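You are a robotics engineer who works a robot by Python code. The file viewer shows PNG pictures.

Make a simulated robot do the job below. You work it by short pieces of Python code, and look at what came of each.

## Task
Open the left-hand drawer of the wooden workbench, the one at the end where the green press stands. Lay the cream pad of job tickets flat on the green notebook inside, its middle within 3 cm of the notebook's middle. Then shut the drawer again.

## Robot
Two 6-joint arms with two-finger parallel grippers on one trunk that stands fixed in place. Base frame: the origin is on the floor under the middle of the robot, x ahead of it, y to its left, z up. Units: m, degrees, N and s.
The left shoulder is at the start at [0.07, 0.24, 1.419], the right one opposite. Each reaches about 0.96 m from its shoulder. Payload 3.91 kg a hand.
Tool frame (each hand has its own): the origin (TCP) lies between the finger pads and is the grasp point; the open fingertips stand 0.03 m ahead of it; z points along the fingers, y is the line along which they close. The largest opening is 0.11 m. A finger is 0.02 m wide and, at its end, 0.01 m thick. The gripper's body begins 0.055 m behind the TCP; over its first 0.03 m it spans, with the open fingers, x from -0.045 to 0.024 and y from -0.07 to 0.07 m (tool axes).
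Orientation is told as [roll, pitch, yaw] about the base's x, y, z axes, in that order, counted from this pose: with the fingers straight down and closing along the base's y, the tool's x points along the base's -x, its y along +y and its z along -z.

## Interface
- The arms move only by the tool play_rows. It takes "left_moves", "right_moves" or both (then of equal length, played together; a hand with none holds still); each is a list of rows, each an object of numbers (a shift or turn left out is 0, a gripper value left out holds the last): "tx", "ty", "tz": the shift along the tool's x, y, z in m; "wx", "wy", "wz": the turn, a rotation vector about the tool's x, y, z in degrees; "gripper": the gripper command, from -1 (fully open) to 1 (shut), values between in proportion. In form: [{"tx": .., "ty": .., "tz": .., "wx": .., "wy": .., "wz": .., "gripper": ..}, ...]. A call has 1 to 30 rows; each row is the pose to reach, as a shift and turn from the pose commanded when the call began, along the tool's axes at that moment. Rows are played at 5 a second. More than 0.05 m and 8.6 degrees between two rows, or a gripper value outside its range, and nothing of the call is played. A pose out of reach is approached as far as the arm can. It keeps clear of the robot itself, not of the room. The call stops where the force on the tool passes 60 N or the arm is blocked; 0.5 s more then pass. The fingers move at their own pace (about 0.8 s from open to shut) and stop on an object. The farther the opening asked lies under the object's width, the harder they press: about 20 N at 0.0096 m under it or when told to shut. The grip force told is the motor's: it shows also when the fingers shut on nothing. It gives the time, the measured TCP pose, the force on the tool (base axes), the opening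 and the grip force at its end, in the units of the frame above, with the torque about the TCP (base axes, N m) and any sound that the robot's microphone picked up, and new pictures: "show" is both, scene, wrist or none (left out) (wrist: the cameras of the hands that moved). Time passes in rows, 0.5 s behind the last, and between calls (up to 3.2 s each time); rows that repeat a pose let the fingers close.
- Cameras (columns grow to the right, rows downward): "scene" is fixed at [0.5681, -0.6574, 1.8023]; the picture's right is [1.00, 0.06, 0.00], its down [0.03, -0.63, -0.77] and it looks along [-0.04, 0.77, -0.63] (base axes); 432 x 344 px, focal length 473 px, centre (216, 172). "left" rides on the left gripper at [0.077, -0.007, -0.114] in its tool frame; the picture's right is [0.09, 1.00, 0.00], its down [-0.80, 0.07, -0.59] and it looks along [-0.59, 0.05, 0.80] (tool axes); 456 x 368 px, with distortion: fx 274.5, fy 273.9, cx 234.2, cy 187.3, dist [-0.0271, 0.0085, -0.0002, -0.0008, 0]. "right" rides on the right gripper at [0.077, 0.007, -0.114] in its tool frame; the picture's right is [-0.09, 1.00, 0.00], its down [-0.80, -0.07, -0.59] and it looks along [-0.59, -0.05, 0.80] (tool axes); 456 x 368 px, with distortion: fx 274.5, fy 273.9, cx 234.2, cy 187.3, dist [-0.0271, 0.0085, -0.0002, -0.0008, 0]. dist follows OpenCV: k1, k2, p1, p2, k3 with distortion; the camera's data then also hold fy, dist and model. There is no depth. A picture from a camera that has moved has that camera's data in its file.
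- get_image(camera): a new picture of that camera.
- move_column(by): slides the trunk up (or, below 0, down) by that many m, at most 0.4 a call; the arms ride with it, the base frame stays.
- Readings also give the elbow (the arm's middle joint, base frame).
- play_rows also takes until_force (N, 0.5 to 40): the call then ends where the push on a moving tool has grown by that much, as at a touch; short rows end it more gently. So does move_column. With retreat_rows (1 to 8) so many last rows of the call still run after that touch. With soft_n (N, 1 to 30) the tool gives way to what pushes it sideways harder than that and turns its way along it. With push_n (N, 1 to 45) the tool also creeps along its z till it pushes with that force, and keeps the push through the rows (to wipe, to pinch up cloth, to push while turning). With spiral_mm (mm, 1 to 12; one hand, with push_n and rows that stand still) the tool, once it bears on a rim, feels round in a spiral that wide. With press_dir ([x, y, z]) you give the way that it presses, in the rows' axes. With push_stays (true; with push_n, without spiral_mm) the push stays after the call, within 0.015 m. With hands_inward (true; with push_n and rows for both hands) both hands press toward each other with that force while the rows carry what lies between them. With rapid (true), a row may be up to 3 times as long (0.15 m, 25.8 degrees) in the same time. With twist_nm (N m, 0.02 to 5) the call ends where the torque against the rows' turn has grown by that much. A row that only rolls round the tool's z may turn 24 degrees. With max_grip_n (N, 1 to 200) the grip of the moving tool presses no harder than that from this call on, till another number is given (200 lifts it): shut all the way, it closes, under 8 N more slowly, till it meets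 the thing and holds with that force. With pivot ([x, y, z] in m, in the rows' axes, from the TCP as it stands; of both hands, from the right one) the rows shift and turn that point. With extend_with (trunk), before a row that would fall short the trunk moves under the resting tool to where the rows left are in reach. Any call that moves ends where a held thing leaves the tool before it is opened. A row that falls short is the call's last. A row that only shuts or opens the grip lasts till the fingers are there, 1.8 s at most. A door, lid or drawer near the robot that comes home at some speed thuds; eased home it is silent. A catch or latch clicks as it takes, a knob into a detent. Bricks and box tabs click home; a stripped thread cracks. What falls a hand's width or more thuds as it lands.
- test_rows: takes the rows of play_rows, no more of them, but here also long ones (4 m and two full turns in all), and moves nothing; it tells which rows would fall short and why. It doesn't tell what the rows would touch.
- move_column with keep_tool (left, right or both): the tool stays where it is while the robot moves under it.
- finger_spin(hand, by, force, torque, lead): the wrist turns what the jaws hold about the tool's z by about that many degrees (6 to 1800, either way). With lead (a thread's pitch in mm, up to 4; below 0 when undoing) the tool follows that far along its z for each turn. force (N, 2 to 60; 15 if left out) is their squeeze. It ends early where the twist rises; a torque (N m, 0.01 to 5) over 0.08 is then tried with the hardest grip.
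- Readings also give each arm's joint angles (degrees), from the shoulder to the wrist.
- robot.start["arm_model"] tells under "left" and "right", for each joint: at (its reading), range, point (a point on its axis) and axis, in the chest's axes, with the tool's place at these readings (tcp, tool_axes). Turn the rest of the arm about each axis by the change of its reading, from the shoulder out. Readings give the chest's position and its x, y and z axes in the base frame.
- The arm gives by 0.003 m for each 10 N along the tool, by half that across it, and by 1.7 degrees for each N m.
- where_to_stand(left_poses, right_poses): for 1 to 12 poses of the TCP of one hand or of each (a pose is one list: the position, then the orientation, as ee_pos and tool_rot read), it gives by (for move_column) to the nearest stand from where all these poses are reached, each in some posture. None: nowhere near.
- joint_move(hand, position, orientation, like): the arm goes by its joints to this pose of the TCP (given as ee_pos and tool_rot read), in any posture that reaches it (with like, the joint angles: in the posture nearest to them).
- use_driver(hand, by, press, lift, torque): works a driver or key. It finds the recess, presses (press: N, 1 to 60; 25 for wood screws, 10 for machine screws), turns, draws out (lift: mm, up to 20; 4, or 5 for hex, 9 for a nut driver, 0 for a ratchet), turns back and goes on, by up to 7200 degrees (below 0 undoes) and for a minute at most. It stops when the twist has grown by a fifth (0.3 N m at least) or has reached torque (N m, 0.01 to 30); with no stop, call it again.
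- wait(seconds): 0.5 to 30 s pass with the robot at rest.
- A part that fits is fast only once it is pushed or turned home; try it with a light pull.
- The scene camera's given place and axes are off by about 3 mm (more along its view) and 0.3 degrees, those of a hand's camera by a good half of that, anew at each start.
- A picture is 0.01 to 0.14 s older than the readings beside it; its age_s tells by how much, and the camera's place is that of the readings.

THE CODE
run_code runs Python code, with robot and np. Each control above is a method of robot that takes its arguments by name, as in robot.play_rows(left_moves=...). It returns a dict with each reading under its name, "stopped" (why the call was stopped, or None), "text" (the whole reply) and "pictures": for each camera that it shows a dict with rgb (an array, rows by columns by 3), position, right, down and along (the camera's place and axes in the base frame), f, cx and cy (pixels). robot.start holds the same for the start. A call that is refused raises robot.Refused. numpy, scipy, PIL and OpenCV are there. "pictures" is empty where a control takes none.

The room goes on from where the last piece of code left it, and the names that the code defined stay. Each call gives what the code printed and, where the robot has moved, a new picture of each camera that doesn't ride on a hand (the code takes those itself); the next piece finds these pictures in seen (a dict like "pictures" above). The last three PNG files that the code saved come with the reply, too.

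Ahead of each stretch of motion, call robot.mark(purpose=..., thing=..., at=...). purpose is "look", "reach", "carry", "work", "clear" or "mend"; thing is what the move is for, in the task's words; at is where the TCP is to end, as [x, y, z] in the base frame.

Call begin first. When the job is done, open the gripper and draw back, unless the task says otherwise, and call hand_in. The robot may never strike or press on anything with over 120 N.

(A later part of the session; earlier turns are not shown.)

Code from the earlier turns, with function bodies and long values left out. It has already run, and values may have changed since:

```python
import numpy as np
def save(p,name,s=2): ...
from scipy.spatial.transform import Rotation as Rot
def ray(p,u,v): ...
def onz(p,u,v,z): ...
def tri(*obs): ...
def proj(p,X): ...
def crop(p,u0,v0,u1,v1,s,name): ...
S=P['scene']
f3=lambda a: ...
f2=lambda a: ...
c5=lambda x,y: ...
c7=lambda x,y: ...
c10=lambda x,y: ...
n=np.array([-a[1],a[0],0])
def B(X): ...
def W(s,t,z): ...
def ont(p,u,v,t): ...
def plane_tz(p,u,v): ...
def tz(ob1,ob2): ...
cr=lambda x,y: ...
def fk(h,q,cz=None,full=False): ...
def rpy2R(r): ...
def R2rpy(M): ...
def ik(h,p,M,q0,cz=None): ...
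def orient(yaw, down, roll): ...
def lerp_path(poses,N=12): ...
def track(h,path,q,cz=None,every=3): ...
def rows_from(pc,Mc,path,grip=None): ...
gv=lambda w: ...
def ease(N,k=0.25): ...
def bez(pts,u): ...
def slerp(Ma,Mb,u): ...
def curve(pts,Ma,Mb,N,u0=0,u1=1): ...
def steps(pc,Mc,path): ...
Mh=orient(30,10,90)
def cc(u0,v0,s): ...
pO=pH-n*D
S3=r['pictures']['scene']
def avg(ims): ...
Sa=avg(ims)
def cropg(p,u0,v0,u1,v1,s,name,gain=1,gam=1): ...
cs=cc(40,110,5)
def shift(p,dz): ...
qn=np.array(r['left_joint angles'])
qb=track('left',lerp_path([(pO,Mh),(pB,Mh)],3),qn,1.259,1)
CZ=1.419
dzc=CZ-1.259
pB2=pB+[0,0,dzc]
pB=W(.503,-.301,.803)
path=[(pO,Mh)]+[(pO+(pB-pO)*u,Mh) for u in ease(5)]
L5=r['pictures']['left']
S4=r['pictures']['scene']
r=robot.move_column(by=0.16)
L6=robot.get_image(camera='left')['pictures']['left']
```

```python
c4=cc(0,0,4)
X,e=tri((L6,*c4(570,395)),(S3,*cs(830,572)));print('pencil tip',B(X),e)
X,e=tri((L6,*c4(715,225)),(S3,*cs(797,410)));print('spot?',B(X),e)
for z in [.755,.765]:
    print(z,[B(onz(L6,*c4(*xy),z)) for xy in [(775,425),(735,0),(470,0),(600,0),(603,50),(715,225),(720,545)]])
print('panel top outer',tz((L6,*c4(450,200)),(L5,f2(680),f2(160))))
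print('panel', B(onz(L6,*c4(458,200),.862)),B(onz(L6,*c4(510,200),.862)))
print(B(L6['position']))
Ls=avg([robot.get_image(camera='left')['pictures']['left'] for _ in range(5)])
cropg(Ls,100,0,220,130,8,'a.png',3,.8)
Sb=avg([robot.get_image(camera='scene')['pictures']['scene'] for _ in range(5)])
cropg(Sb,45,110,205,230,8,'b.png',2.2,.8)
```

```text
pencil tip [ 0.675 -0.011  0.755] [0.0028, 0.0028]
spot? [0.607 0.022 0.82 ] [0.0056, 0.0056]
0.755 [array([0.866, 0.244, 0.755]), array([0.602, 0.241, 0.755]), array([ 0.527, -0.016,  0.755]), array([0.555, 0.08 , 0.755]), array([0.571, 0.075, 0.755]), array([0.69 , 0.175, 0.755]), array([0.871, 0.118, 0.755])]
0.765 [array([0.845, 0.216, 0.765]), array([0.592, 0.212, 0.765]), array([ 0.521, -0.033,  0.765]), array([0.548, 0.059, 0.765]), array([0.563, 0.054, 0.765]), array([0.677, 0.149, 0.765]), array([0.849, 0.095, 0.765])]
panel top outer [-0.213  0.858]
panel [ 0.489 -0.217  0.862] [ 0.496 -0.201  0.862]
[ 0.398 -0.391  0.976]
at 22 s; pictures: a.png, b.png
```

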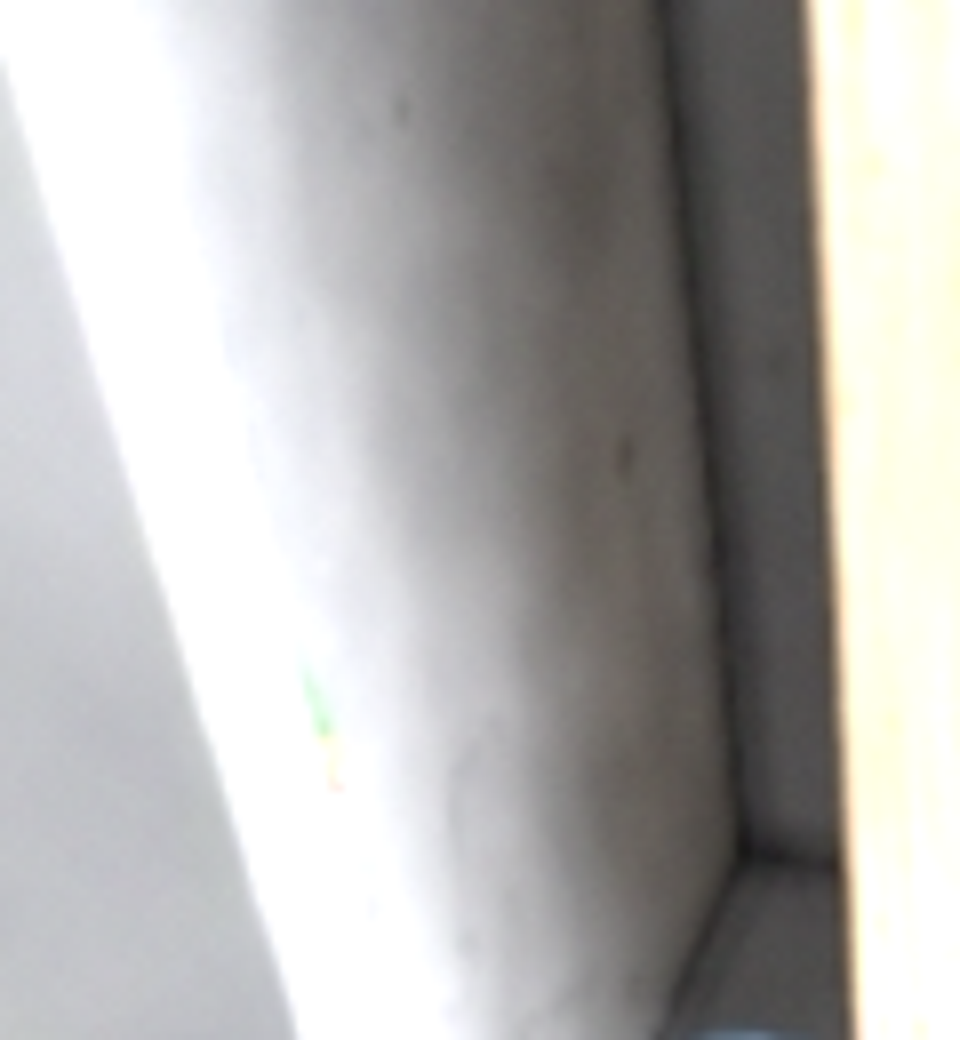

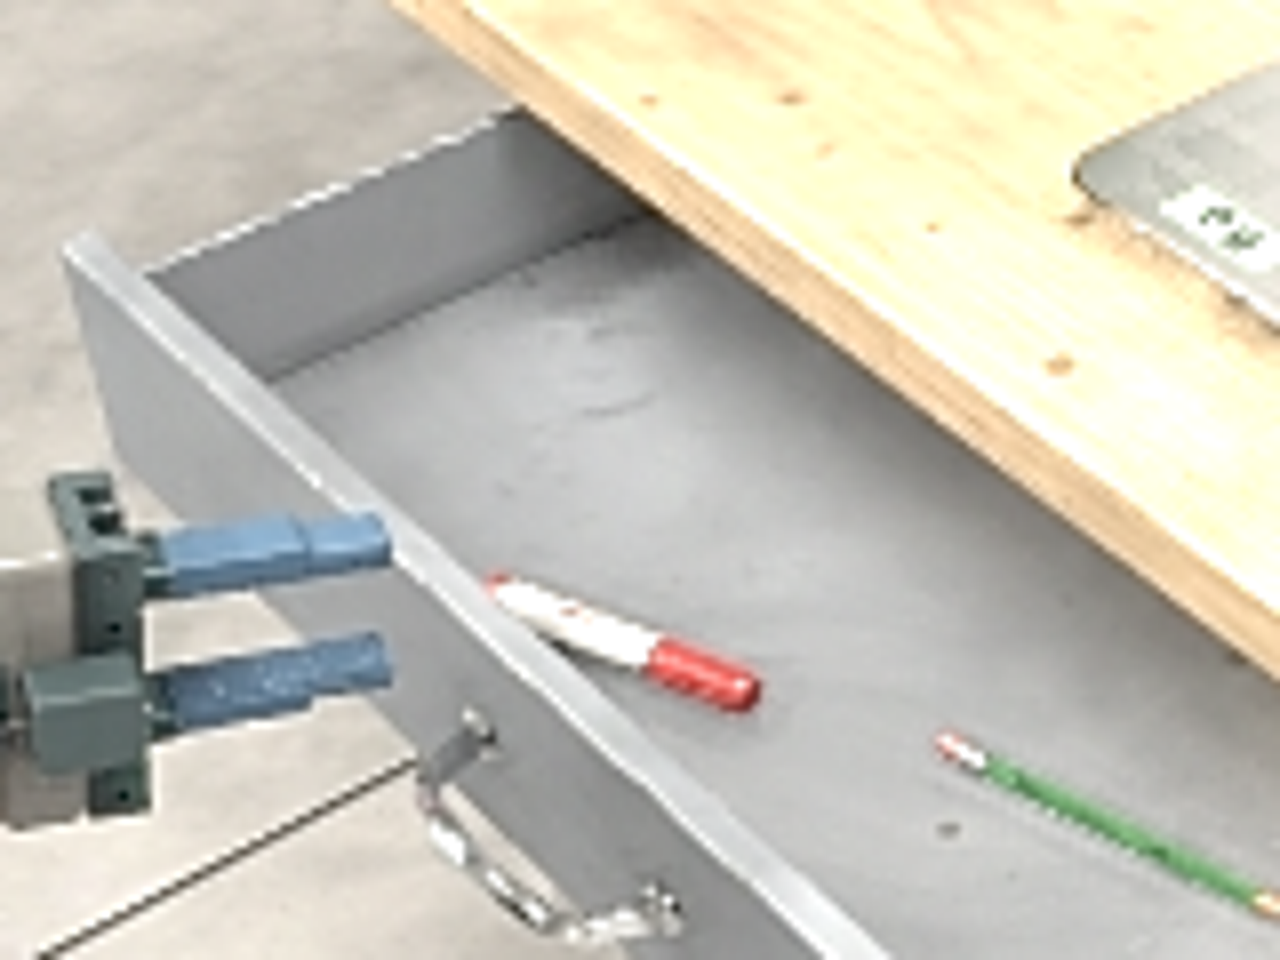

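```python
pc=np.array(r['left_ee_pos'])
Mv=orient(-45,90,0)
pP=W(.48,-.204,.862)
path=curve([pc,W(.49,-.23,.965),W(.48,-.204,.955),W(.48,-.204,.93),pP],Mh,Mv,20,0,.8)
print(steps(pc,Mh,path))
track('left',path,np.array(r['left_joint angles']),1.419,2)
g=list(np.interp(np.arange(20),[0,10],[gv(.04),gv(.06)]))
print(robot.test_rows(left_moves=rows_from(pc,Mh,path,g))['text'])
for p,M in path[8:]:
    print([B(p+M@np.array([0,y,.03])) for y in (-.04,.04)])
```

```text
(np.float64(0.01290085461736021), np.float64(6.55056038219677))
1 [ 0.499 -0.291  0.963] [ -64.  -10.    0.  120. -134.  -31.   49.] 0.0 elb [-0.286  0.165  1.228] wr [-0.003  0.194  1.007]
3 [ 0.496 -0.271  0.963] [ -64.   -7.    0.  125. -104.  -25.   23.] 0.0 elb [-0.288  0.189  1.223] wr [0.018 0.213 1.033]
5 [ 0.491 -0.247  0.96 ] [-62.   0.   0. 132. -57. -33. -15.] 0.0 elb [-0.282  0.242  1.207] wr [0.05  0.24  1.067]
7 [ 0.487 -0.229  0.955] [-58.  10.   0. 136. -31. -50. -27.] 0.0 elb [-0.261  0.313  1.187] wr [0.085 0.269 1.094]
9 [ 0.484 -0.216  0.946] [-53.  22.   0. 138. -12. -65. -27.] 0.0 elb [-0.222  0.39   1.173] wr [0.121 0.297 1.11 ]
11 [ 0.482 -0.209  0.933] [-48.  32.   0. 136.   6. -76. -23.] 0.0 elb [-0.175  0.454  1.169] wr [0.157 0.326 1.114]
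13 [ 0.48  -0.205  0.914] [-42.  37.   0. 131.  23. -81. -21.] 0.0 elb [-0.136  0.488  1.166] wr [0.193 0.354 1.104]
15 [ 0.48  -0.204  0.89 ] [-40.  36.   0. 126.  27. -81. -25.] 0.0 elb [-0.13   0.478  1.152] wr [0.205 0.363 1.08 ]
17 [ 0.48  -0.204  0.87 ] [-39.  33.   0. 123.  25. -80. -27.] 0.0 elb [-0.133  0.461  1.14 ] wr [0.205 0.363 1.06 ]
19 [ 0.48  -0.204  0.862] [-39.  32.   0. 122.  25. -80. -29.] 0.0 elb [-0.134  0.454  1.135] wr [0.205 0.363 1.052]
every row is in reach
[array([ 0.486, -0.236,  0.903]), array([ 0.491, -0.172,  0.95 ])]
[array([ 0.484, -0.236,  0.9  ]), array([ 0.489, -0.167,  0.94 ])]
[array([ 0.482, -0.237,  0.896]), array([ 0.487, -0.164,  0.928])]
[array([ 0.481, -0.239,  0.892]), array([ 0.485, -0.162,  0.916])]
[array([ 0.481, -0.241,  0.887]), array([ 0.483, -0.162,  0.902])]
[array([ 0.48 , -0.243,  0.881]), array([ 0.481, -0.163,  0.887])]
[array([ 0.48 , -0.245,  0.873]), array([ 0.48 , -0.165,  0.873])]
[array([ 0.48 , -0.244,  0.86 ]), array([ 0.48 , -0.164,  0.86 ])]
[array([ 0.48 , -0.244,  0.849]), array([ 0.48 , -0.164,  0.849])]
[array([ 0.48 , -0.244,  0.84 ]), array([ 0.48 , -0.164,  0.84 ])]
[array([ 0.48 , -0.244,  0.835]), array([ 0.48 , -0.164,  0.835])]
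[array([ 0.48 , -0.244,  0.832]), array([ 0.48 , -0.164,  0.832])]
at 22 s; pictures: scene
```

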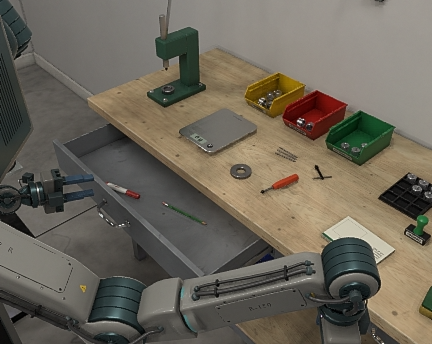

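```python
r=robot.play_rows(left_moves=rows_from(pc,Mh,path,g),show='wrist')
print(r['stopped'],B(r['left_ee_pos']),r['left_tool_rot'],r['left_ft_force'],r['left_width'],r['left_joint angles'],r['chest position'])
L7=r['pictures']['left'];cropg(L7,0,0,456,368,2,'l.png',1.3,.9)
```

```text
None [ 0.481 -0.204  0.862] [-0.1, -0.4, -45.2] [0.6, -0.6, 0.6] 0.0601 [-39.4, 31.6, 0.0, 122.6, 24.4, -79.2, -28.6] [0.0025, 0.0013, 1.419]
at 27 s; pictures: scene, l.png
```

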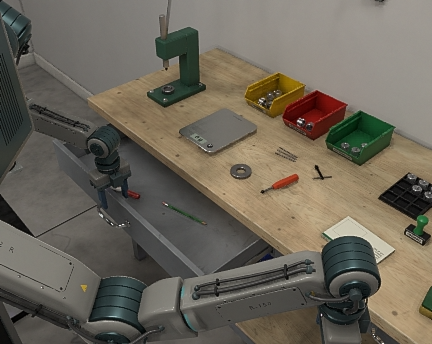

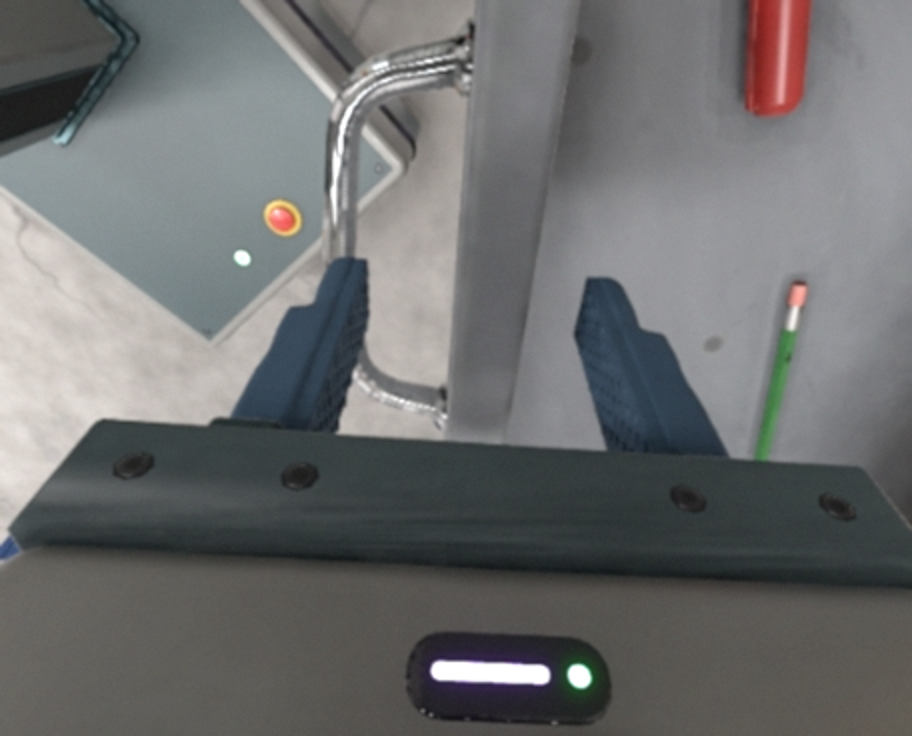

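```python
E2=0.20
pE=pP-n*E2
path=[(pP,Mv)]+[(pP+(pE-pP)*k/20,Mv) for k in range(1,21)]
robot.mark(purpose='work',thing='left-hand drawer (pull fully open)',at=pE.tolist())
r=robot.play_rows(left_moves=rows_from(pP,Mv,path,1),until_force=16,show='both')
print(r['stopped']);print(r['text']);print(B(r['left_ee_pos']))
L8=r['pictures']['left'];cropg(L8,0,0,456,368,2,'l.png',1.3,.9)
S5=r['pictures']['scene'];cropg(S5,0,100,260,300,5,'s.png',1.5,.9)
```

```text
stopped in row 18 (left hand): the force on the tool changed by as much as was asked; the commanded pose now lies on the row's line, as far along as the tool got
t: 34.9
left_ee_pos: [0.0973, 0.2537, 0.8631]
left_tool_rot: [0.0, -0.4, -45.0]
left_ft_force: [1.7, 3.3, 0.0]
left_wrist_torque: [-0.02, -0.01, 0.08]
left_width: 0.0177
left_grasp_force: 19.7
left_joint angles: [-53.9, 4.1, 0.0, 129.5, 2.6, -75.3, -42.3]
left_elbow: [-0.2508, 0.2697, 1.1619]
right_ee_pos: [0.723, -0.2393, 1.103]
right_tool_rot: [-0.1, 0.1, 0.0]
right_ft_force: [-0.4, 0.1, -0.1]
right_wrist_torque: [0.0, 0.03, 0.0]
right_width: 0.1101
right_grasp_force: 0.1
right_joint angles: [47.9, 0.0, 0.0, 67.2, -0.1, -115.1, 0.0]
right_elbow: [0.3878, -0.2413, 1.159]
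left joints allow a turn about the tool's z of: [130.0, -210.0]
trunk travel left (down, up): [-0.914, 0.026]
chest position: [0.0011, 0.0002, 1.4193]
chest axes: [[1.0, 0.0, -0.0013], [0.0, 1.0, -0.0005], [0.0013, 0.0005, 1.0]]
stopped in row 18 (left hand): the force on the tool changed by as much as was asked; the commanded pose now lies on the row's line, as far along as the tool got
[ 0.481 -0.357  0.863]
at 35 s; pictures: scene, l.png, s.png
```

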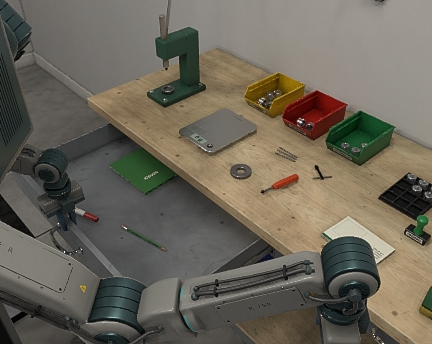

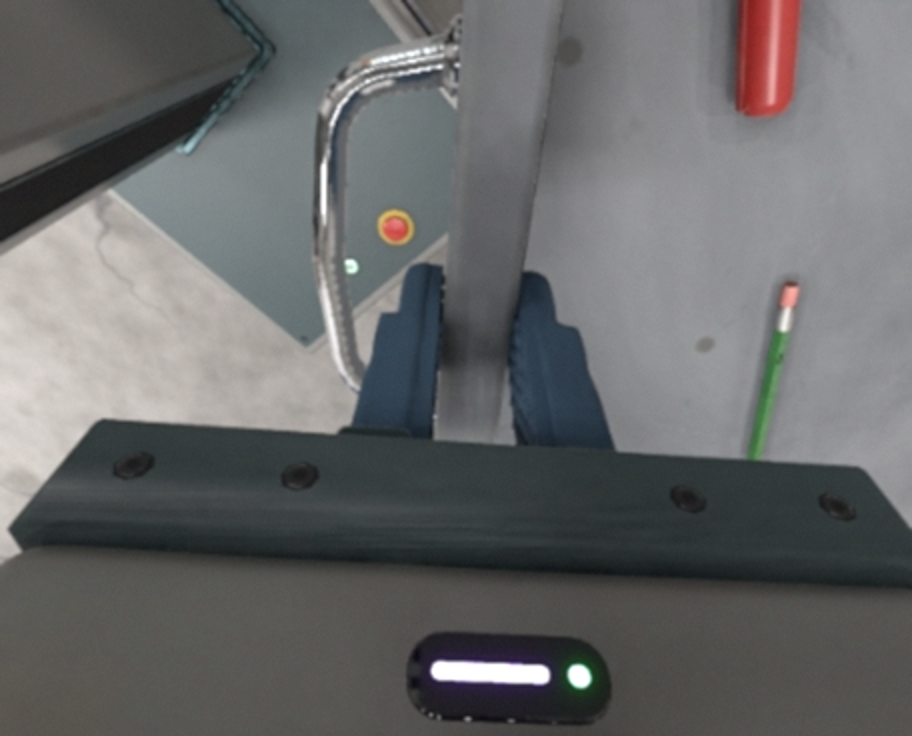

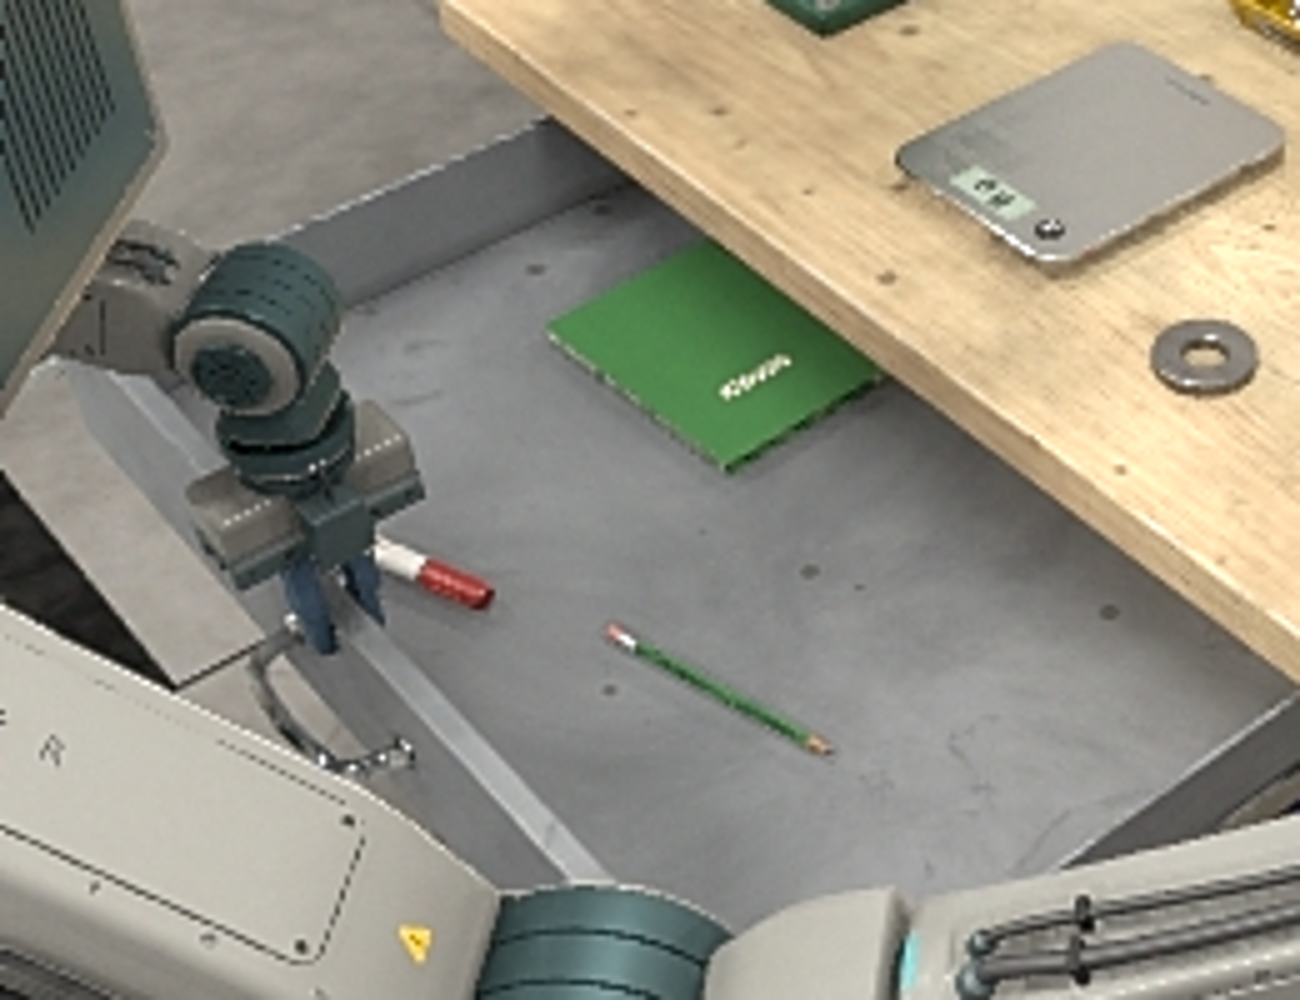

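```python
Sc=avg([robot.get_image(camera='scene')['pictures']['scene'] for _ in range(6)])
cropg(Sc,100,138,190,204,12,'a.png',1.8,.85)
c5b=cc(0,100,5)
for z in [.762,.767,.772]:
    N=np.array([B(onz(Sc,*c5b(*xy),z)) for xy in [(707,238),(548,328),(727,465),(880,370)]])
    print(z,N,np.linalg.norm(N[1]-N[2]))
X,e=tri((L8,f2(705),f2(345)),(Sc,*c5b(610,690)));print('stain',B(X),e)
```

```text
0.762 [[ 0.218  0.069  0.762]
 [ 0.231 -0.076  0.762]
 [ 0.435 -0.067  0.762]
 [ 0.425  0.069  0.762]] 0.2042814716650257
0.767 [[ 0.224  0.066  0.767]
 [ 0.237 -0.079  0.767]
 [ 0.44  -0.07   0.767]
 [ 0.43   0.066  0.767]] 0.20329963242795454
0.772 [[ 0.23   0.062  0.772]
 [ 0.243 -0.082  0.772]
 [ 0.445 -0.073  0.772]
 [ 0.435  0.062  0.772]] 0.20231779319088342
stain [ 0.544 -0.232  0.75 ] [0.0018, 0.0018]
at 35 s; pictures: a.png
```

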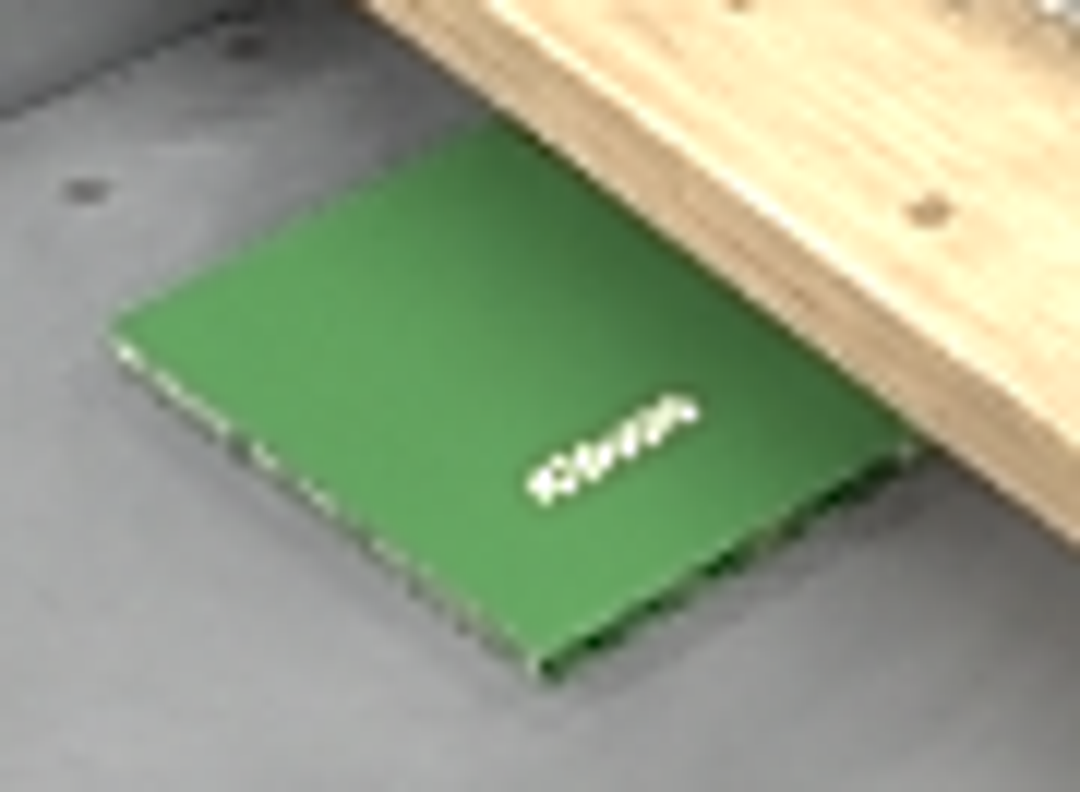

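```python
c12=cc(100,138,12)
print('title',B(onz(Sc,*c12(613,450),.761)),[B(onz(Sc,*c12(*xy),.761)) for xy in [(492,112),(110,325),(540,652),(915,440)]])
TH=40
padc=np.array([.880,.174,.9]);pyaw=-49.4
up=np.array([np.cos(np.radians(pyaw)),np.sin(np.radians(pyaw)),0])
Mp=orient(pyaw,90-TH,0)
tip=padc-up*0.004+[0,0,.008]
pG=tip-Mp[:,2]*.03
print('pG',pG)
qn=np.array(r['left_joint angles']);pc=np.array(r['left_ee_pos'])
DZ=.13
pHov=pG+[0,0,DZ+.028]
for cz in [1.29]:
    print(ik('left',pG,Mp,[50,0,0,30,20,-70,-50],cz))
ctrl=[pc,pc+[0,0,.10],pc+[0.03,0,.16],np.array([.45,.27,1.07]),pHov+[-.1,0.02,0],pHov]
path=[(pc,Mv)]+curve(ctrl,Mv,Mp,28,.15,.95)
print(steps(pc,Mv,path))
q=track('left',path,qn,1.419,2)
print(robot.test_rows(left_moves=rows_from(pc,Mv,path,-1))['text'])
for p,M in path[:10]: print([B(p+M@np.array([0,y,.03])) for y in (-.055,.055)])
Mn=orient(48,90-TH,0)
tipN=W(.325,-.006,.769);pN=tipN-Mn[:,2]*.03
pN1=pN-n*.10+[0,0,.015]
pL=pG+[0,0,DZ]
print('carry')
q=track('left',curve([pL,W(.7,-.1,1.06),W(.36,-.14,1.05),pN1+[0,0,.12],pN1],Mp,Mn,28,0,.75)+[(pN,Mn)],q,1.419,2)
```

```text
title [0.373 0.001 0.761] [array([0.214, 0.07 , 0.761]), array([ 0.226, -0.075,  0.761]), array([ 0.43 , -0.065,  0.761]), array([0.427, 0.069, 0.761])]
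pG [0.865 0.192 0.931]
(array([ 57.606,   3.621,   0.   ,  33.623,  35.257, -67.987, -58.703]), np.float64(1.883081754057093e-13))
(np.float64(0.056542731662956966), np.float64(2.319351539388222))
1 [ 0.481 -0.357  0.866] [-54.   4.   0. 130.   3. -76. -42.] 0.0 elb [-0.247  0.27   1.16 ] wr [0.097 0.254 1.056]
3 [ 0.482 -0.357  0.881] [-54.   5.   0. 132.   3. -78. -42.] 0.0 elb [-0.25   0.272  1.164] wr [0.098 0.254 1.071]
5 [ 0.484 -0.354  0.907] [-54.   5.   0. 137.   3. -82. -41.] 0.0 elb [-0.251  0.277  1.166] wr [0.102 0.254 1.097]
7 [ 0.496 -0.342  0.941] [-53.   8.   0. 142.   6. -88. -39.] 0.0 elb [-0.242  0.294  1.158] wr [0.116 0.258 1.131]
9 [ 0.523 -0.315  0.973] [-47.  15.   0. 144.  14. -92. -33.] 0.01 elb [-0.205  0.343  1.132] wr [0.148 0.272 1.153]
10 [ 0.542 -0.295  0.988] [-41.  18.   0. 144.  20. -95. -30.] 0.0145 elb [-0.172  0.368  1.113] wr [0.175 0.28  1.163]
11 [ 0.566 -0.272  1.001] [-35.  21.   0. 144.  24. -98. -27.] 0.0128 elb [-0.133  0.384  1.093] wr [0.203 0.285 1.178]
12 [ 0.593 -0.246  1.014] [ -28.   21.    0.  144.   27. -102.  -26.] 0.0045 elb [-0.093  0.389  1.074] wr [0.231 0.287 1.196]
13 [ 0.625 -0.216  1.025] [ -21.   21.    0.  142.   30. -105.  -25.] 0.0 elb [-0.046  0.388  1.055] wr [0.265 0.289 1.209]
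15 [ 0.698 -0.15   1.045] [  -5.   18.    0.  132.   34. -108.  -27.] 0.0 elb [0.059 0.367 1.03 ] wr [0.354 0.296 1.224]
17 [ 0.78  -0.079  1.062] [  10.   14.    0.  118.   33. -108.  -32.] 0.0 elb [0.158 0.335 1.031] wr [0.454 0.299 1.235]
19 [ 0.867 -0.008  1.074] [  23.   10.    0.  101.   32. -102.  -37.] 0.0 elb [0.246 0.307 1.056] wr [0.556 0.299 1.24 ]
21 [0.95  0.057 1.083] [ 35.   7.   0.  81.  31. -93. -43.] 0.0 elb [0.321 0.287 1.099] wr [0.652 0.296 1.241]
23 [1.015 0.104 1.087] [ 46.   5.   0.  61.  33. -83. -49.] 0.0 elb [0.376 0.275 1.149] wr [0.725 0.292 1.237]
25 [1.051 0.129 1.089] [ 53.   4.   0.  47.  34. -76. -53.] 0.0 elb [0.407 0.269 1.189] wr [0.764 0.289 1.234]
27 [1.066 0.139 1.089] [ 57.   4.   0.  40.  34. -72. -56.] 0.0 elb [0.423 0.266 1.213] wr [0.783 0.285 1.235]
left hand would fall short: row 9, 10, 11, 12, 13, 14 (row 9: joint 3 at its end (1 is at the shoulder); short by 0.004 m and 0.0 degrees; another posture of the arm reaches the last pose; with extend_with the robot looks for a place from which the rows are in reach)
[array([ 0.481, -0.412,  0.833]), array([ 0.481, -0.302,  0.833])]
[array([ 0.481, -0.412,  0.836]), array([ 0.481, -0.302,  0.836])]
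[array([ 0.481, -0.412,  0.842]), array([ 0.481, -0.302,  0.842])]
[array([ 0.482, -0.412,  0.851]), array([ 0.482, -0.302,  0.851])]
[array([ 0.482, -0.411,  0.863]), array([ 0.483, -0.301,  0.863])]
[array([ 0.484, -0.409,  0.877]), array([ 0.485, -0.299,  0.877])]
[array([ 0.489, -0.405,  0.893]), array([ 0.489, -0.295,  0.893])]
[array([ 0.497, -0.397,  0.911]), array([ 0.497, -0.287,  0.911])]
[array([ 0.509, -0.385,  0.928]), array([ 0.51 , -0.275,  0.927])]
[array([ 0.525, -0.37 ,  0.944]), array([ 0.527, -0.26 ,  0.943])]
carry
1 [1.042 0.124 1.061] [ 49.   4.   0.  50.  34. -73. -52.] 0.0 elb [0.393 0.269 1.169] wr [0.751 0.288 1.206]
3 [0.978 0.085 1.06 ] [ 36.   6.   0.  74.  32. -80. -41.] 0.0 elb [0.325 0.284 1.102] wr [0.67  0.297 1.206]
5 [0.878 0.033 1.059] [ 20.  12.   0.  99.  31. -83. -26.] 0.0 elb [0.225 0.322 1.049] wr [0.55  0.315 1.204]
7 [ 0.758 -0.021  1.053] [  1.  24.   0. 120.  32. -78.  -7.] 0.0 elb [0.097 0.404 1.045] wr [0.416 0.339 1.199]
9 [ 0.649 -0.061  1.043] [-20.  42.   0. 132.  27. -64.  21.] 0.0 elb [-0.016  0.516  1.129] wr [0.305 0.363 1.189]
11 [ 0.555 -0.089  1.028] [-45.  65.   0. 137.   4. -51.  65.] 0.0 elb [-0.04   0.611  1.284] wr [0.217 0.383 1.174]
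13 [ 0.478 -0.108  1.007] [-66.  79.   0. 137. -20. -56. 105.] 0.0029 elb [0.005 0.641 1.369] wr [0.155 0.396 1.151]
14 [ 0.446 -0.114  0.994] [-66.  70.   0. 136. -21. -58. 103.] 0.0085 elb [-0.048  0.626  1.346] wr [0.135 0.397 1.135]
15 [ 0.418 -0.119  0.98 ] [-66.  65.   0. 133. -22. -58. 103.] 0.0116 elb [-0.084  0.609  1.33 ] wr [0.12  0.399 1.119]
16 [ 0.394 -0.122  0.965] [-66.  60.   0. 131. -23. -59. 105.] 0.0115 elb [-0.108  0.595  1.319] wr [0.108 0.403 1.103]
17 [ 0.375 -0.125  0.948] [-66.  57.   0. 128. -24. -59. 108.] 0.0078 elb [-0.124  0.584  1.311] wr [0.098 0.409 1.088]
19 [ 0.347 -0.126  0.91 ] [-64.  52.   0. 123. -24. -56. 111.] 0.0 elb [-0.152  0.56   1.291] wr [0.084 0.421 1.056]
21 [ 0.332 -0.126  0.87 ] [-61.  45.   0. 115. -26. -49. 107.] 0.0 elb [-0.175  0.527  1.259] wr [0.073 0.432 1.015]
23 [ 0.327 -0.126  0.836] [-57.  39.   0. 109. -28. -45. 103.] 0.0 elb [-0.184  0.5    1.229] wr [0.07  0.436 0.982]
25 [ 0.326 -0.125  0.815] [-54.  36.   0. 105. -29. -42. 102.] 0.0 elb [-0.187  0.483  1.211] wr [0.07  0.437 0.961]
27 [ 0.326 -0.125  0.807] [-53.  35.   0. 104. -30. -41. 101.] 0.0 elb [-0.187  0.476  1.203] wr [0.07  0.437 0.953]
at 35 s; pictures: scene
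```

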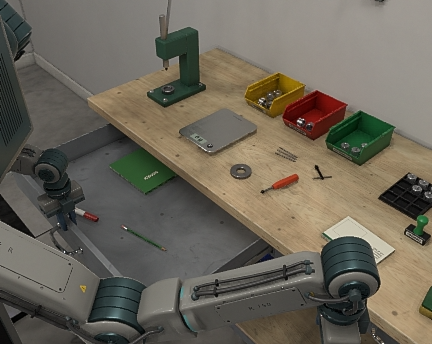

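```python
from scipy.interpolate import PchipInterpolator,CubicSpline
def spline(pts,Ms,N,k=.25,wrot=0.25):
    pts=np.array(pts,float)
    seg=[max(np.linalg.norm(pts[i+1]-pts[i]),wrot*Rot.from_matrix(Ms[i+1]@Ms[i].T).magnitude())**0.8 for i in range(len(pts)-1)]
    u=np.r_[0,np.cumsum(seg)];u/=u[-1]
    Bp=np.array([B(p) for p in pts])
    f=PchipInterpolator(u,Bp);rv=PchipInterpolator(u,[Rot.from_matrix(M@Ms[0].T).as_rotvec() for M in Ms])
    return [(W(*f(x)),Rot.from_rotvec(rv(x)).as_matrix()@Ms[0]) for x in ease(N,k)]
pts=[pc,W(.484,-.35,.908),W(.56,-.24,.945),W(.80,-.05,1.035),pHov]
Ms=[Mv,Mv,slerp(Mv,Mp,.2),slerp(Mv,Mp,.7),Mp]
path=[(pc,Mv)]+spline(pts,Ms,28,.2)
print(steps(pc,Mv,path))
q=track('left',path,qn,1.419,2)
print(robot.test_rows(left_moves=rows_from(pc,Mv,path,-1))['text'])
for p,M in path[:20]: print([B(p+M@np.array([0,y,.03])) for y in (-.055,.055)])
```

```text
(np.float64(0.04004032532505054), np.float64(2.6655818677431196))
1 [ 0.481 -0.357  0.867] [-54.   4.   0. 130.   3. -77. -42.] 0.0 elb [-0.248  0.27   1.161] wr [0.097 0.254 1.057]
3 [ 0.482 -0.355  0.891] [-54.   5.   0. 134.   3. -80. -41.] 0.0 elb [-0.25   0.277  1.165] wr [0.1   0.255 1.081]
5 [ 0.489 -0.34   0.917] [-53.   8.   0. 138.   5. -85. -39.] 0.0 elb [-0.241  0.298  1.158] wr [0.114 0.261 1.107]
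7 [ 0.525 -0.285  0.933] [-43.  17.   0. 138.  15. -90. -33.] 0.0 elb [-0.184  0.358  1.119] wr [0.169 0.284 1.122]
9 [ 0.57  -0.229  0.95 ] [-32.  23.   0. 135.  24. -93. -29.] 0.0 elb [-0.113  0.398  1.088] wr [0.231 0.304 1.137]
11 [ 0.622 -0.182  0.972] [-21.  24.   0. 132.  31. -96. -28.] 0.0 elb [-0.045  0.404  1.062] wr [0.29  0.313 1.156]
13 [ 0.681 -0.136  0.995] [ -9.  22.   0. 127.  34. -99. -30.] 0.0 elb [0.027 0.39  1.04 ] wr [0.353 0.316 1.175]
15 [ 0.743 -0.091  1.018] [   2.   18.    0.  119.   36. -100.  -32.] 0.0 elb [0.1   0.364 1.03 ] wr [0.419 0.315 1.191]
17 [ 0.805 -0.047  1.036] [ 12.  14.   0. 110.  35. -99. -36.] 0.0 elb [0.169 0.339 1.034] wr [0.486 0.313 1.204]
19 [ 0.865 -0.002  1.051] [ 21.  11.   0.  99.  34. -96. -39.] 0.0 elb [0.233 0.316 1.051] wr [0.555 0.31  1.213]
21 [0.927 0.043 1.065] [ 31.   8.   0.  86.  34. -92. -43.] 0.0 elb [0.293 0.297 1.08 ] wr [0.625 0.304 1.221]
23 [0.989 0.087 1.077] [ 41.   6.   0.  69.  33. -85. -47.] 0.0 elb [0.351 0.282 1.124] wr [0.695 0.297 1.228]
25 [1.038 0.12  1.085] [ 50.   5.   0.  53.  34. -78. -52.] 0.0 elb [0.396 0.271 1.173] wr [0.751 0.29  1.232]
27 [1.064 0.138 1.088] [ 56.   4.   0.  41.  34. -73. -55.] 0.0 elb [0.421 0.266 1.21 ] wr [0.78  0.285 1.234]
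every row is in reach
[array([ 0.481, -0.412,  0.833]), array([ 0.481, -0.302,  0.833])]
[array([ 0.481, -0.412,  0.837]), array([ 0.481, -0.302,  0.837])]
[array([ 0.481, -0.412,  0.847]), array([ 0.482, -0.302,  0.847])]
[array([ 0.482, -0.41 ,  0.861]), array([ 0.482, -0.3  ,  0.861])]
[array([ 0.484, -0.406,  0.876]), array([ 0.484, -0.296,  0.876])]
[array([ 0.489, -0.395,  0.887]), array([ 0.489, -0.285,  0.887])]
[array([ 0.505, -0.371,  0.896]), array([ 0.505, -0.261,  0.896])]
[array([ 0.527, -0.341,  0.903]), array([ 0.528, -0.231,  0.903])]
[array([ 0.551, -0.309,  0.911]), array([ 0.552, -0.199,  0.91 ])]
[array([ 0.574, -0.284,  0.92 ]), array([ 0.576, -0.174,  0.92 ])]
[array([ 0.599, -0.26 ,  0.931]), array([ 0.602, -0.15 ,  0.93 ])]
[array([ 0.627, -0.237,  0.943]), array([ 0.63 , -0.127,  0.942])]
[array([ 0.657, -0.214,  0.955]), array([ 0.661, -0.104,  0.954])]
[array([ 0.688, -0.192,  0.967]), array([ 0.693, -0.082,  0.967])]
[array([ 0.72 , -0.169,  0.979]), array([ 0.725, -0.059,  0.979])]
[array([ 0.753, -0.147,  0.991]), array([ 0.758, -0.037,  0.99 ])]
[array([ 0.785, -0.125,  1.001]), array([ 0.79 , -0.015,  1.001])]
[array([ 0.816, -0.102,  1.01 ]), array([0.822, 0.007, 1.01 ])]
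[array([ 0.847, -0.08 ,  1.018]), array([0.853, 0.03 , 1.018])]
[array([ 0.878, -0.058,  1.026]), array([0.884, 0.052, 1.026])]
at 35 s; pictures: scene
```

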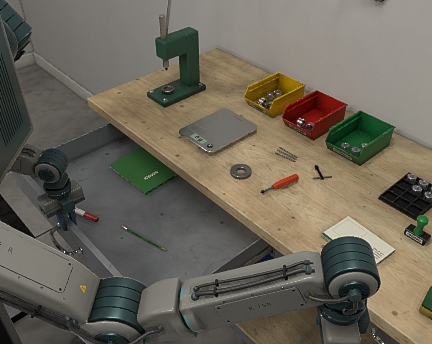

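```python
robot.mark(purpose='reach',thing='cream pad of job tickets',at=pG.tolist())
r=robot.play_rows(left_moves=rows_from(pc,Mv,path,-1),show='wrist')
print(r['stopped'],r['left_ee_pos'],pHov,r['left_tool_rot'],R2rpy(Mp),r['left_ft_force'],r['left_width'],r['left_joint angles'],r['chest position'])
L9=r['pictures']['left'];cropg(L9,0,0,456,368,2,'l.png',1,1)
```

```text
None [0.8629, 0.1909, 1.0911] [0.865 0.192 1.089] [0.0, -39.9, -49.7] [ -0.  -40.  -49.4] [-0.6, 1.2, 0.7] 0.11 [56.0, 3.5, 0.0, 42.6, 33.8, -73.8, -54.5] [0.0061, 0.0002, 1.4194]
at 43 s; pictures: scene, l.png
```

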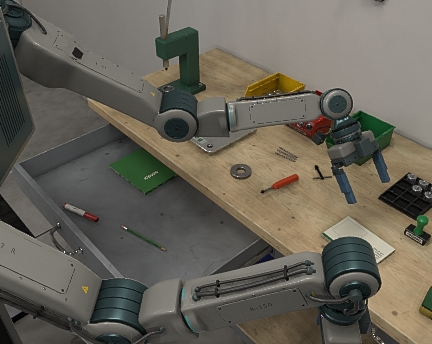

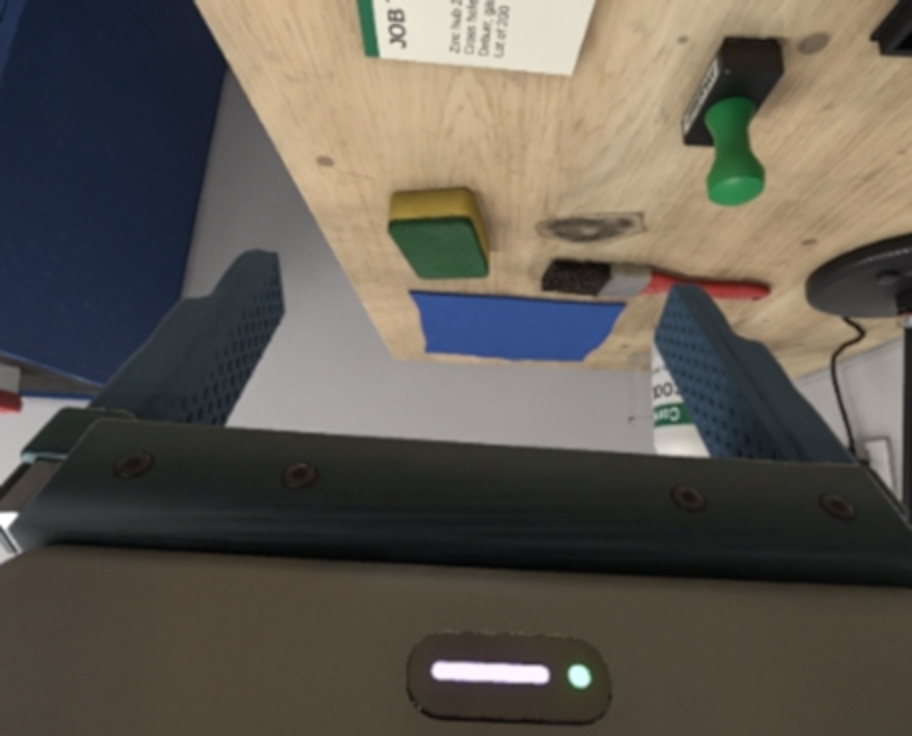

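```python
L9=avg([robot.get_image(camera='left')['pictures']['left'] for _ in range(4)]);r9=r
print([onz(L9,f2(x),f2(y),.912) for x,y in [(365,56),(572,75),(357,0),(596,0)]])
r=robot.move_column(by=-DZ)
print(r['stopped'],r['left_ee_pos'],r['left_tool_rot'],r['left_ft_force'],r['left_width'],r['left_joint angles'],r['chest position'])
L10=avg([robot.get_image(camera='left')['pictures']['left'] for _ in range(4)]);cropg(L10,0,0,456,240,3,'l.png',1,1)
```

```text
[array([0.886, 0.078, 0.912]), array([0.965, 0.146, 0.912]), array([0.865, 0.102, 0.912]), array([0.937, 0.179, 0.912])]
None [0.8637, 0.1901, 0.963] [0.1, -40.0, -49.6] [0.1, 0.8, -0.4] 0.11 [56.1, 3.5, 0.0, 42.5, 33.9, -73.8, -54.6] [0.0042, 0.0003, 1.2904]
at 45 s; pictures: scene, l.png
```

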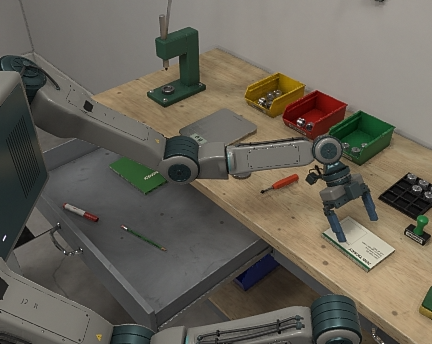

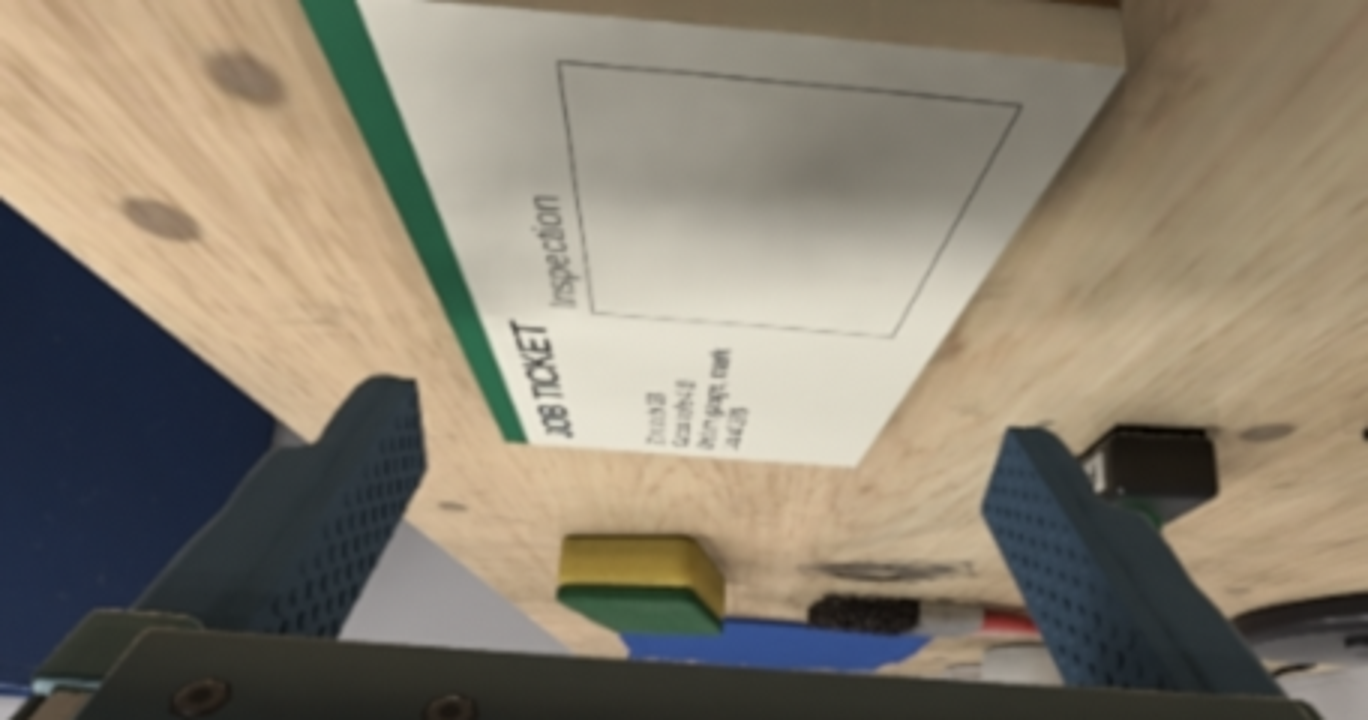

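```python
c3=cc(0,0,3)
pm=np.array(r['left_ee_pos']);Mm=rpy2R(r['left_tool_rot'])
print('cam in tool',Mm.T@(L10['position']-pm))
def intool(p,u,v,pm,Mm,z=None,x=None):
    o,d=ray(p,u,v);o=Mm.T@(o-pm);d=Mm.T@d
    k=(z-o[2])/d[2] if z is not None else (x-o[0])/d[0]
    return o+k*d
np.set_printoptions(precision=4)
for xy in [(414,380),(427,467),(1008,430),(982,510)]:
    print(intool(L10,*c3(*xy),pm,Mm,z=.03))
print('far corners',tri((L10,*c3(505,441)),(L9,f2(365),f2(56))),tri((L10,*c3(855,466)),(L9,f2(572),f2(75))))
yv=Mm[:,1];xv=np.array([yv[1],-yv[0],0]);tipm=pm+Mm[:,2]*.03
for z in [.909,.911,.913,.915]:
    Q=np.array([onz(L10,*c3(*xy),z) for xy in [(300,0),(400,218),(505,441),(1127,68),(990,268),(855,466)]])
    print(z,'y',(Q-tipm)@yv,'along',(Q-tipm)@xv)
cropg(L10,110,100,200,180,10,'a.png',1.3,.8);cropg(L10,275,110,365,190,10,'b.png',1.3,.8)
```

```text
cam in tool [ 0.077 -0.007 -0.115]
[ 0.0082 -0.0555  0.03  ]
[-0.0107 -0.0552  0.03  ]
[0.0074 0.0596 0.03  ]
[-0.0114  0.0598  0.03  ]
far corners (array([0.886 , 0.0781, 0.9123]), [0.0005, 0.0005]) (array([0.965 , 0.1473, 0.9126]), [0.0005, 0.0005])
0.909 y [-0.0582 -0.0581 -0.0571  0.0509  0.0511  0.052 ] along [-0.0637 -0.0192  0.0889 -0.0661 -0.0195  0.0884]
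0.911 y [-0.0571 -0.057  -0.056   0.0496  0.0499  0.0508] along [-0.0656 -0.022   0.0837 -0.0679 -0.0224  0.0832]
0.913 y [-0.056  -0.0559 -0.0549  0.0484  0.0486  0.0495] along [-0.0676 -0.0249  0.0785 -0.0698 -0.0252  0.078 ]
0.915 y [-0.0549 -0.0548 -0.0539  0.0471  0.0474  0.0482] along [-0.0695 -0.0278  0.0733 -0.0716 -0.0281  0.0728]
at 45 s; pictures: a.png, b.png
```

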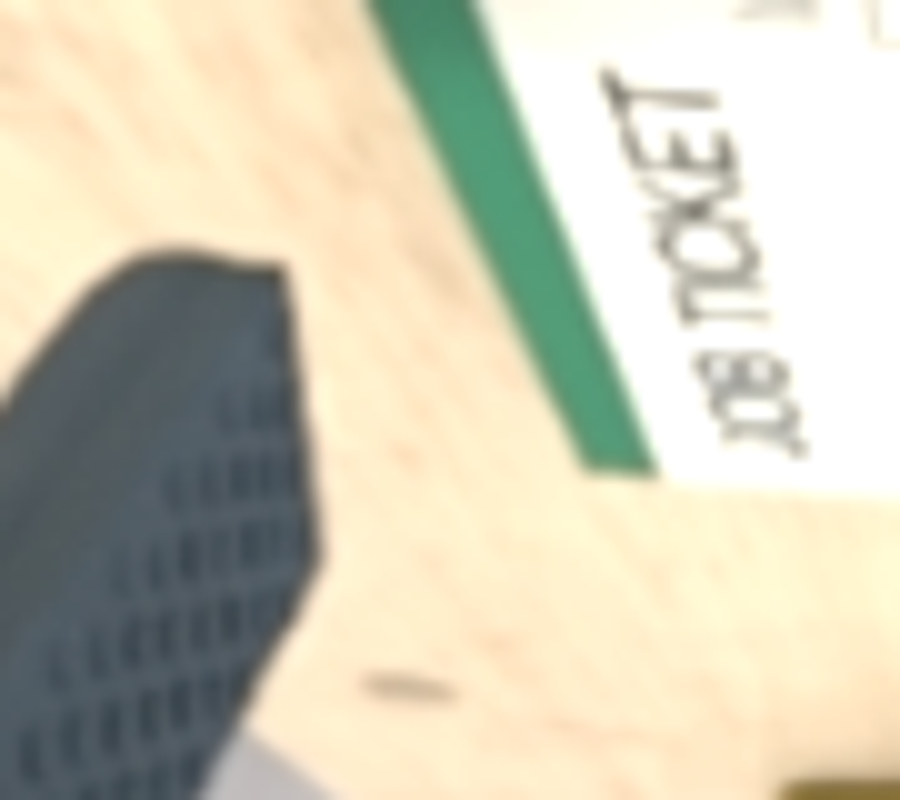

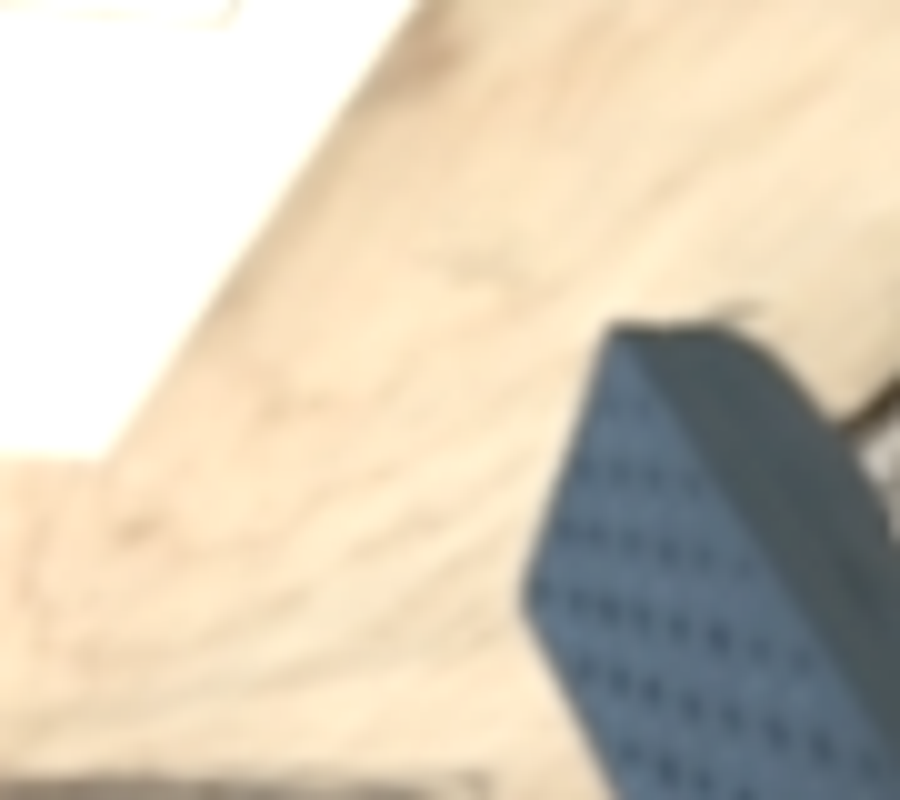

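```python
for nm,pts_ in [('0.0177',[(442,266),(524,272)]),('0.0403',[(403,262),(551,274)]),('0.055',[(376,260),(582,277)]),('0.060',[(367,259),(588,279)]),('0.11',[(276,253),(672,286)])]:
    A=[intool(L10,f2(x),f2(y),pm,Mm,z=.03) for x,y in pts_]
    print(nm,A,'gap',A[1][1]-A[0][1],'mid',(A[1][1]+A[0][1])/2)
# subpixel pad edges
def edge_rows(p,rows,u0,u1,fn):
    out=[]
    for v in rows:
        uu=np.arange(u0(v),u1(v));val=fn(p['rgb'][v,uu]);gr=np.abs(np.diff(val));k=np.argmax(gr)
        lo,hi=max(0,k-2),min(len(gr),k+3);out.append((np.sum((uu[lo:hi]+.5)*gr[lo:hi])/gr[lo:hi].sum(),v))
    return out
eL=edge_rows(L10,range(5,140,15),lambda v:int(100+v*.465-6),lambda v:int(100+v*.465+5),lambda c:c[:,0])
eR=edge_rows(L10,range(35,150,15),lambda v:int(375-(v-22)*.68-6),lambda v:int(375-(v-22)*.68+6),lambda c:c[:,2])
for e_ in (eL,eR):
    Q=np.array([onz(L10,u,v,.9125) for u,v in e_]);print((Q-tipm)@yv,(Q-tipm)@xv)
```

```text
0.0177 [array([ 0.0081, -0.0084,  0.03  ]), array([0.0083, 0.0154, 0.03  ])] gap 0.02373762003296536 mid 0.003481945751879147
0.0403 [array([ 0.0084, -0.0196,  0.03  ]), array([0.0083, 0.0233, 0.03  ])] gap 0.042815788727677814 mid 0.0018459951198063831
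0.055 [array([ 0.0084, -0.0272,  0.03  ]), array([0.0081, 0.0324, 0.03  ])] gap 0.05967913548554478 mid 0.0025940960536380286
0.060 [array([ 0.0085, -0.0298,  0.03  ]), array([0.0077, 0.0343, 0.03  ])] gap 0.06411452726264374 mid 0.002259646355377381
0.11 [array([ 0.0082, -0.0555,  0.03  ]), array([0.0076, 0.0596, 0.03  ])] gap 0.11508532688155743 mid 0.0020616158252584685
[-0.0565 -0.0564 -0.0564 -0.0563 -0.0562 -0.0561 -0.0559 -0.0558 -0.0557] [-0.0648 -0.0578 -0.0498 -0.0406 -0.03   -0.0176 -0.0028  0.0151  0.0371]
[0.0487 0.0488 0.0489 0.0489 0.0491 0.0494 0.0495 0.0498] [-0.0629 -0.0543 -0.0443 -0.0326 -0.0187 -0.0019  0.0189  0.0451]
at 45 s; pictures: none, as the robot has not moved
```

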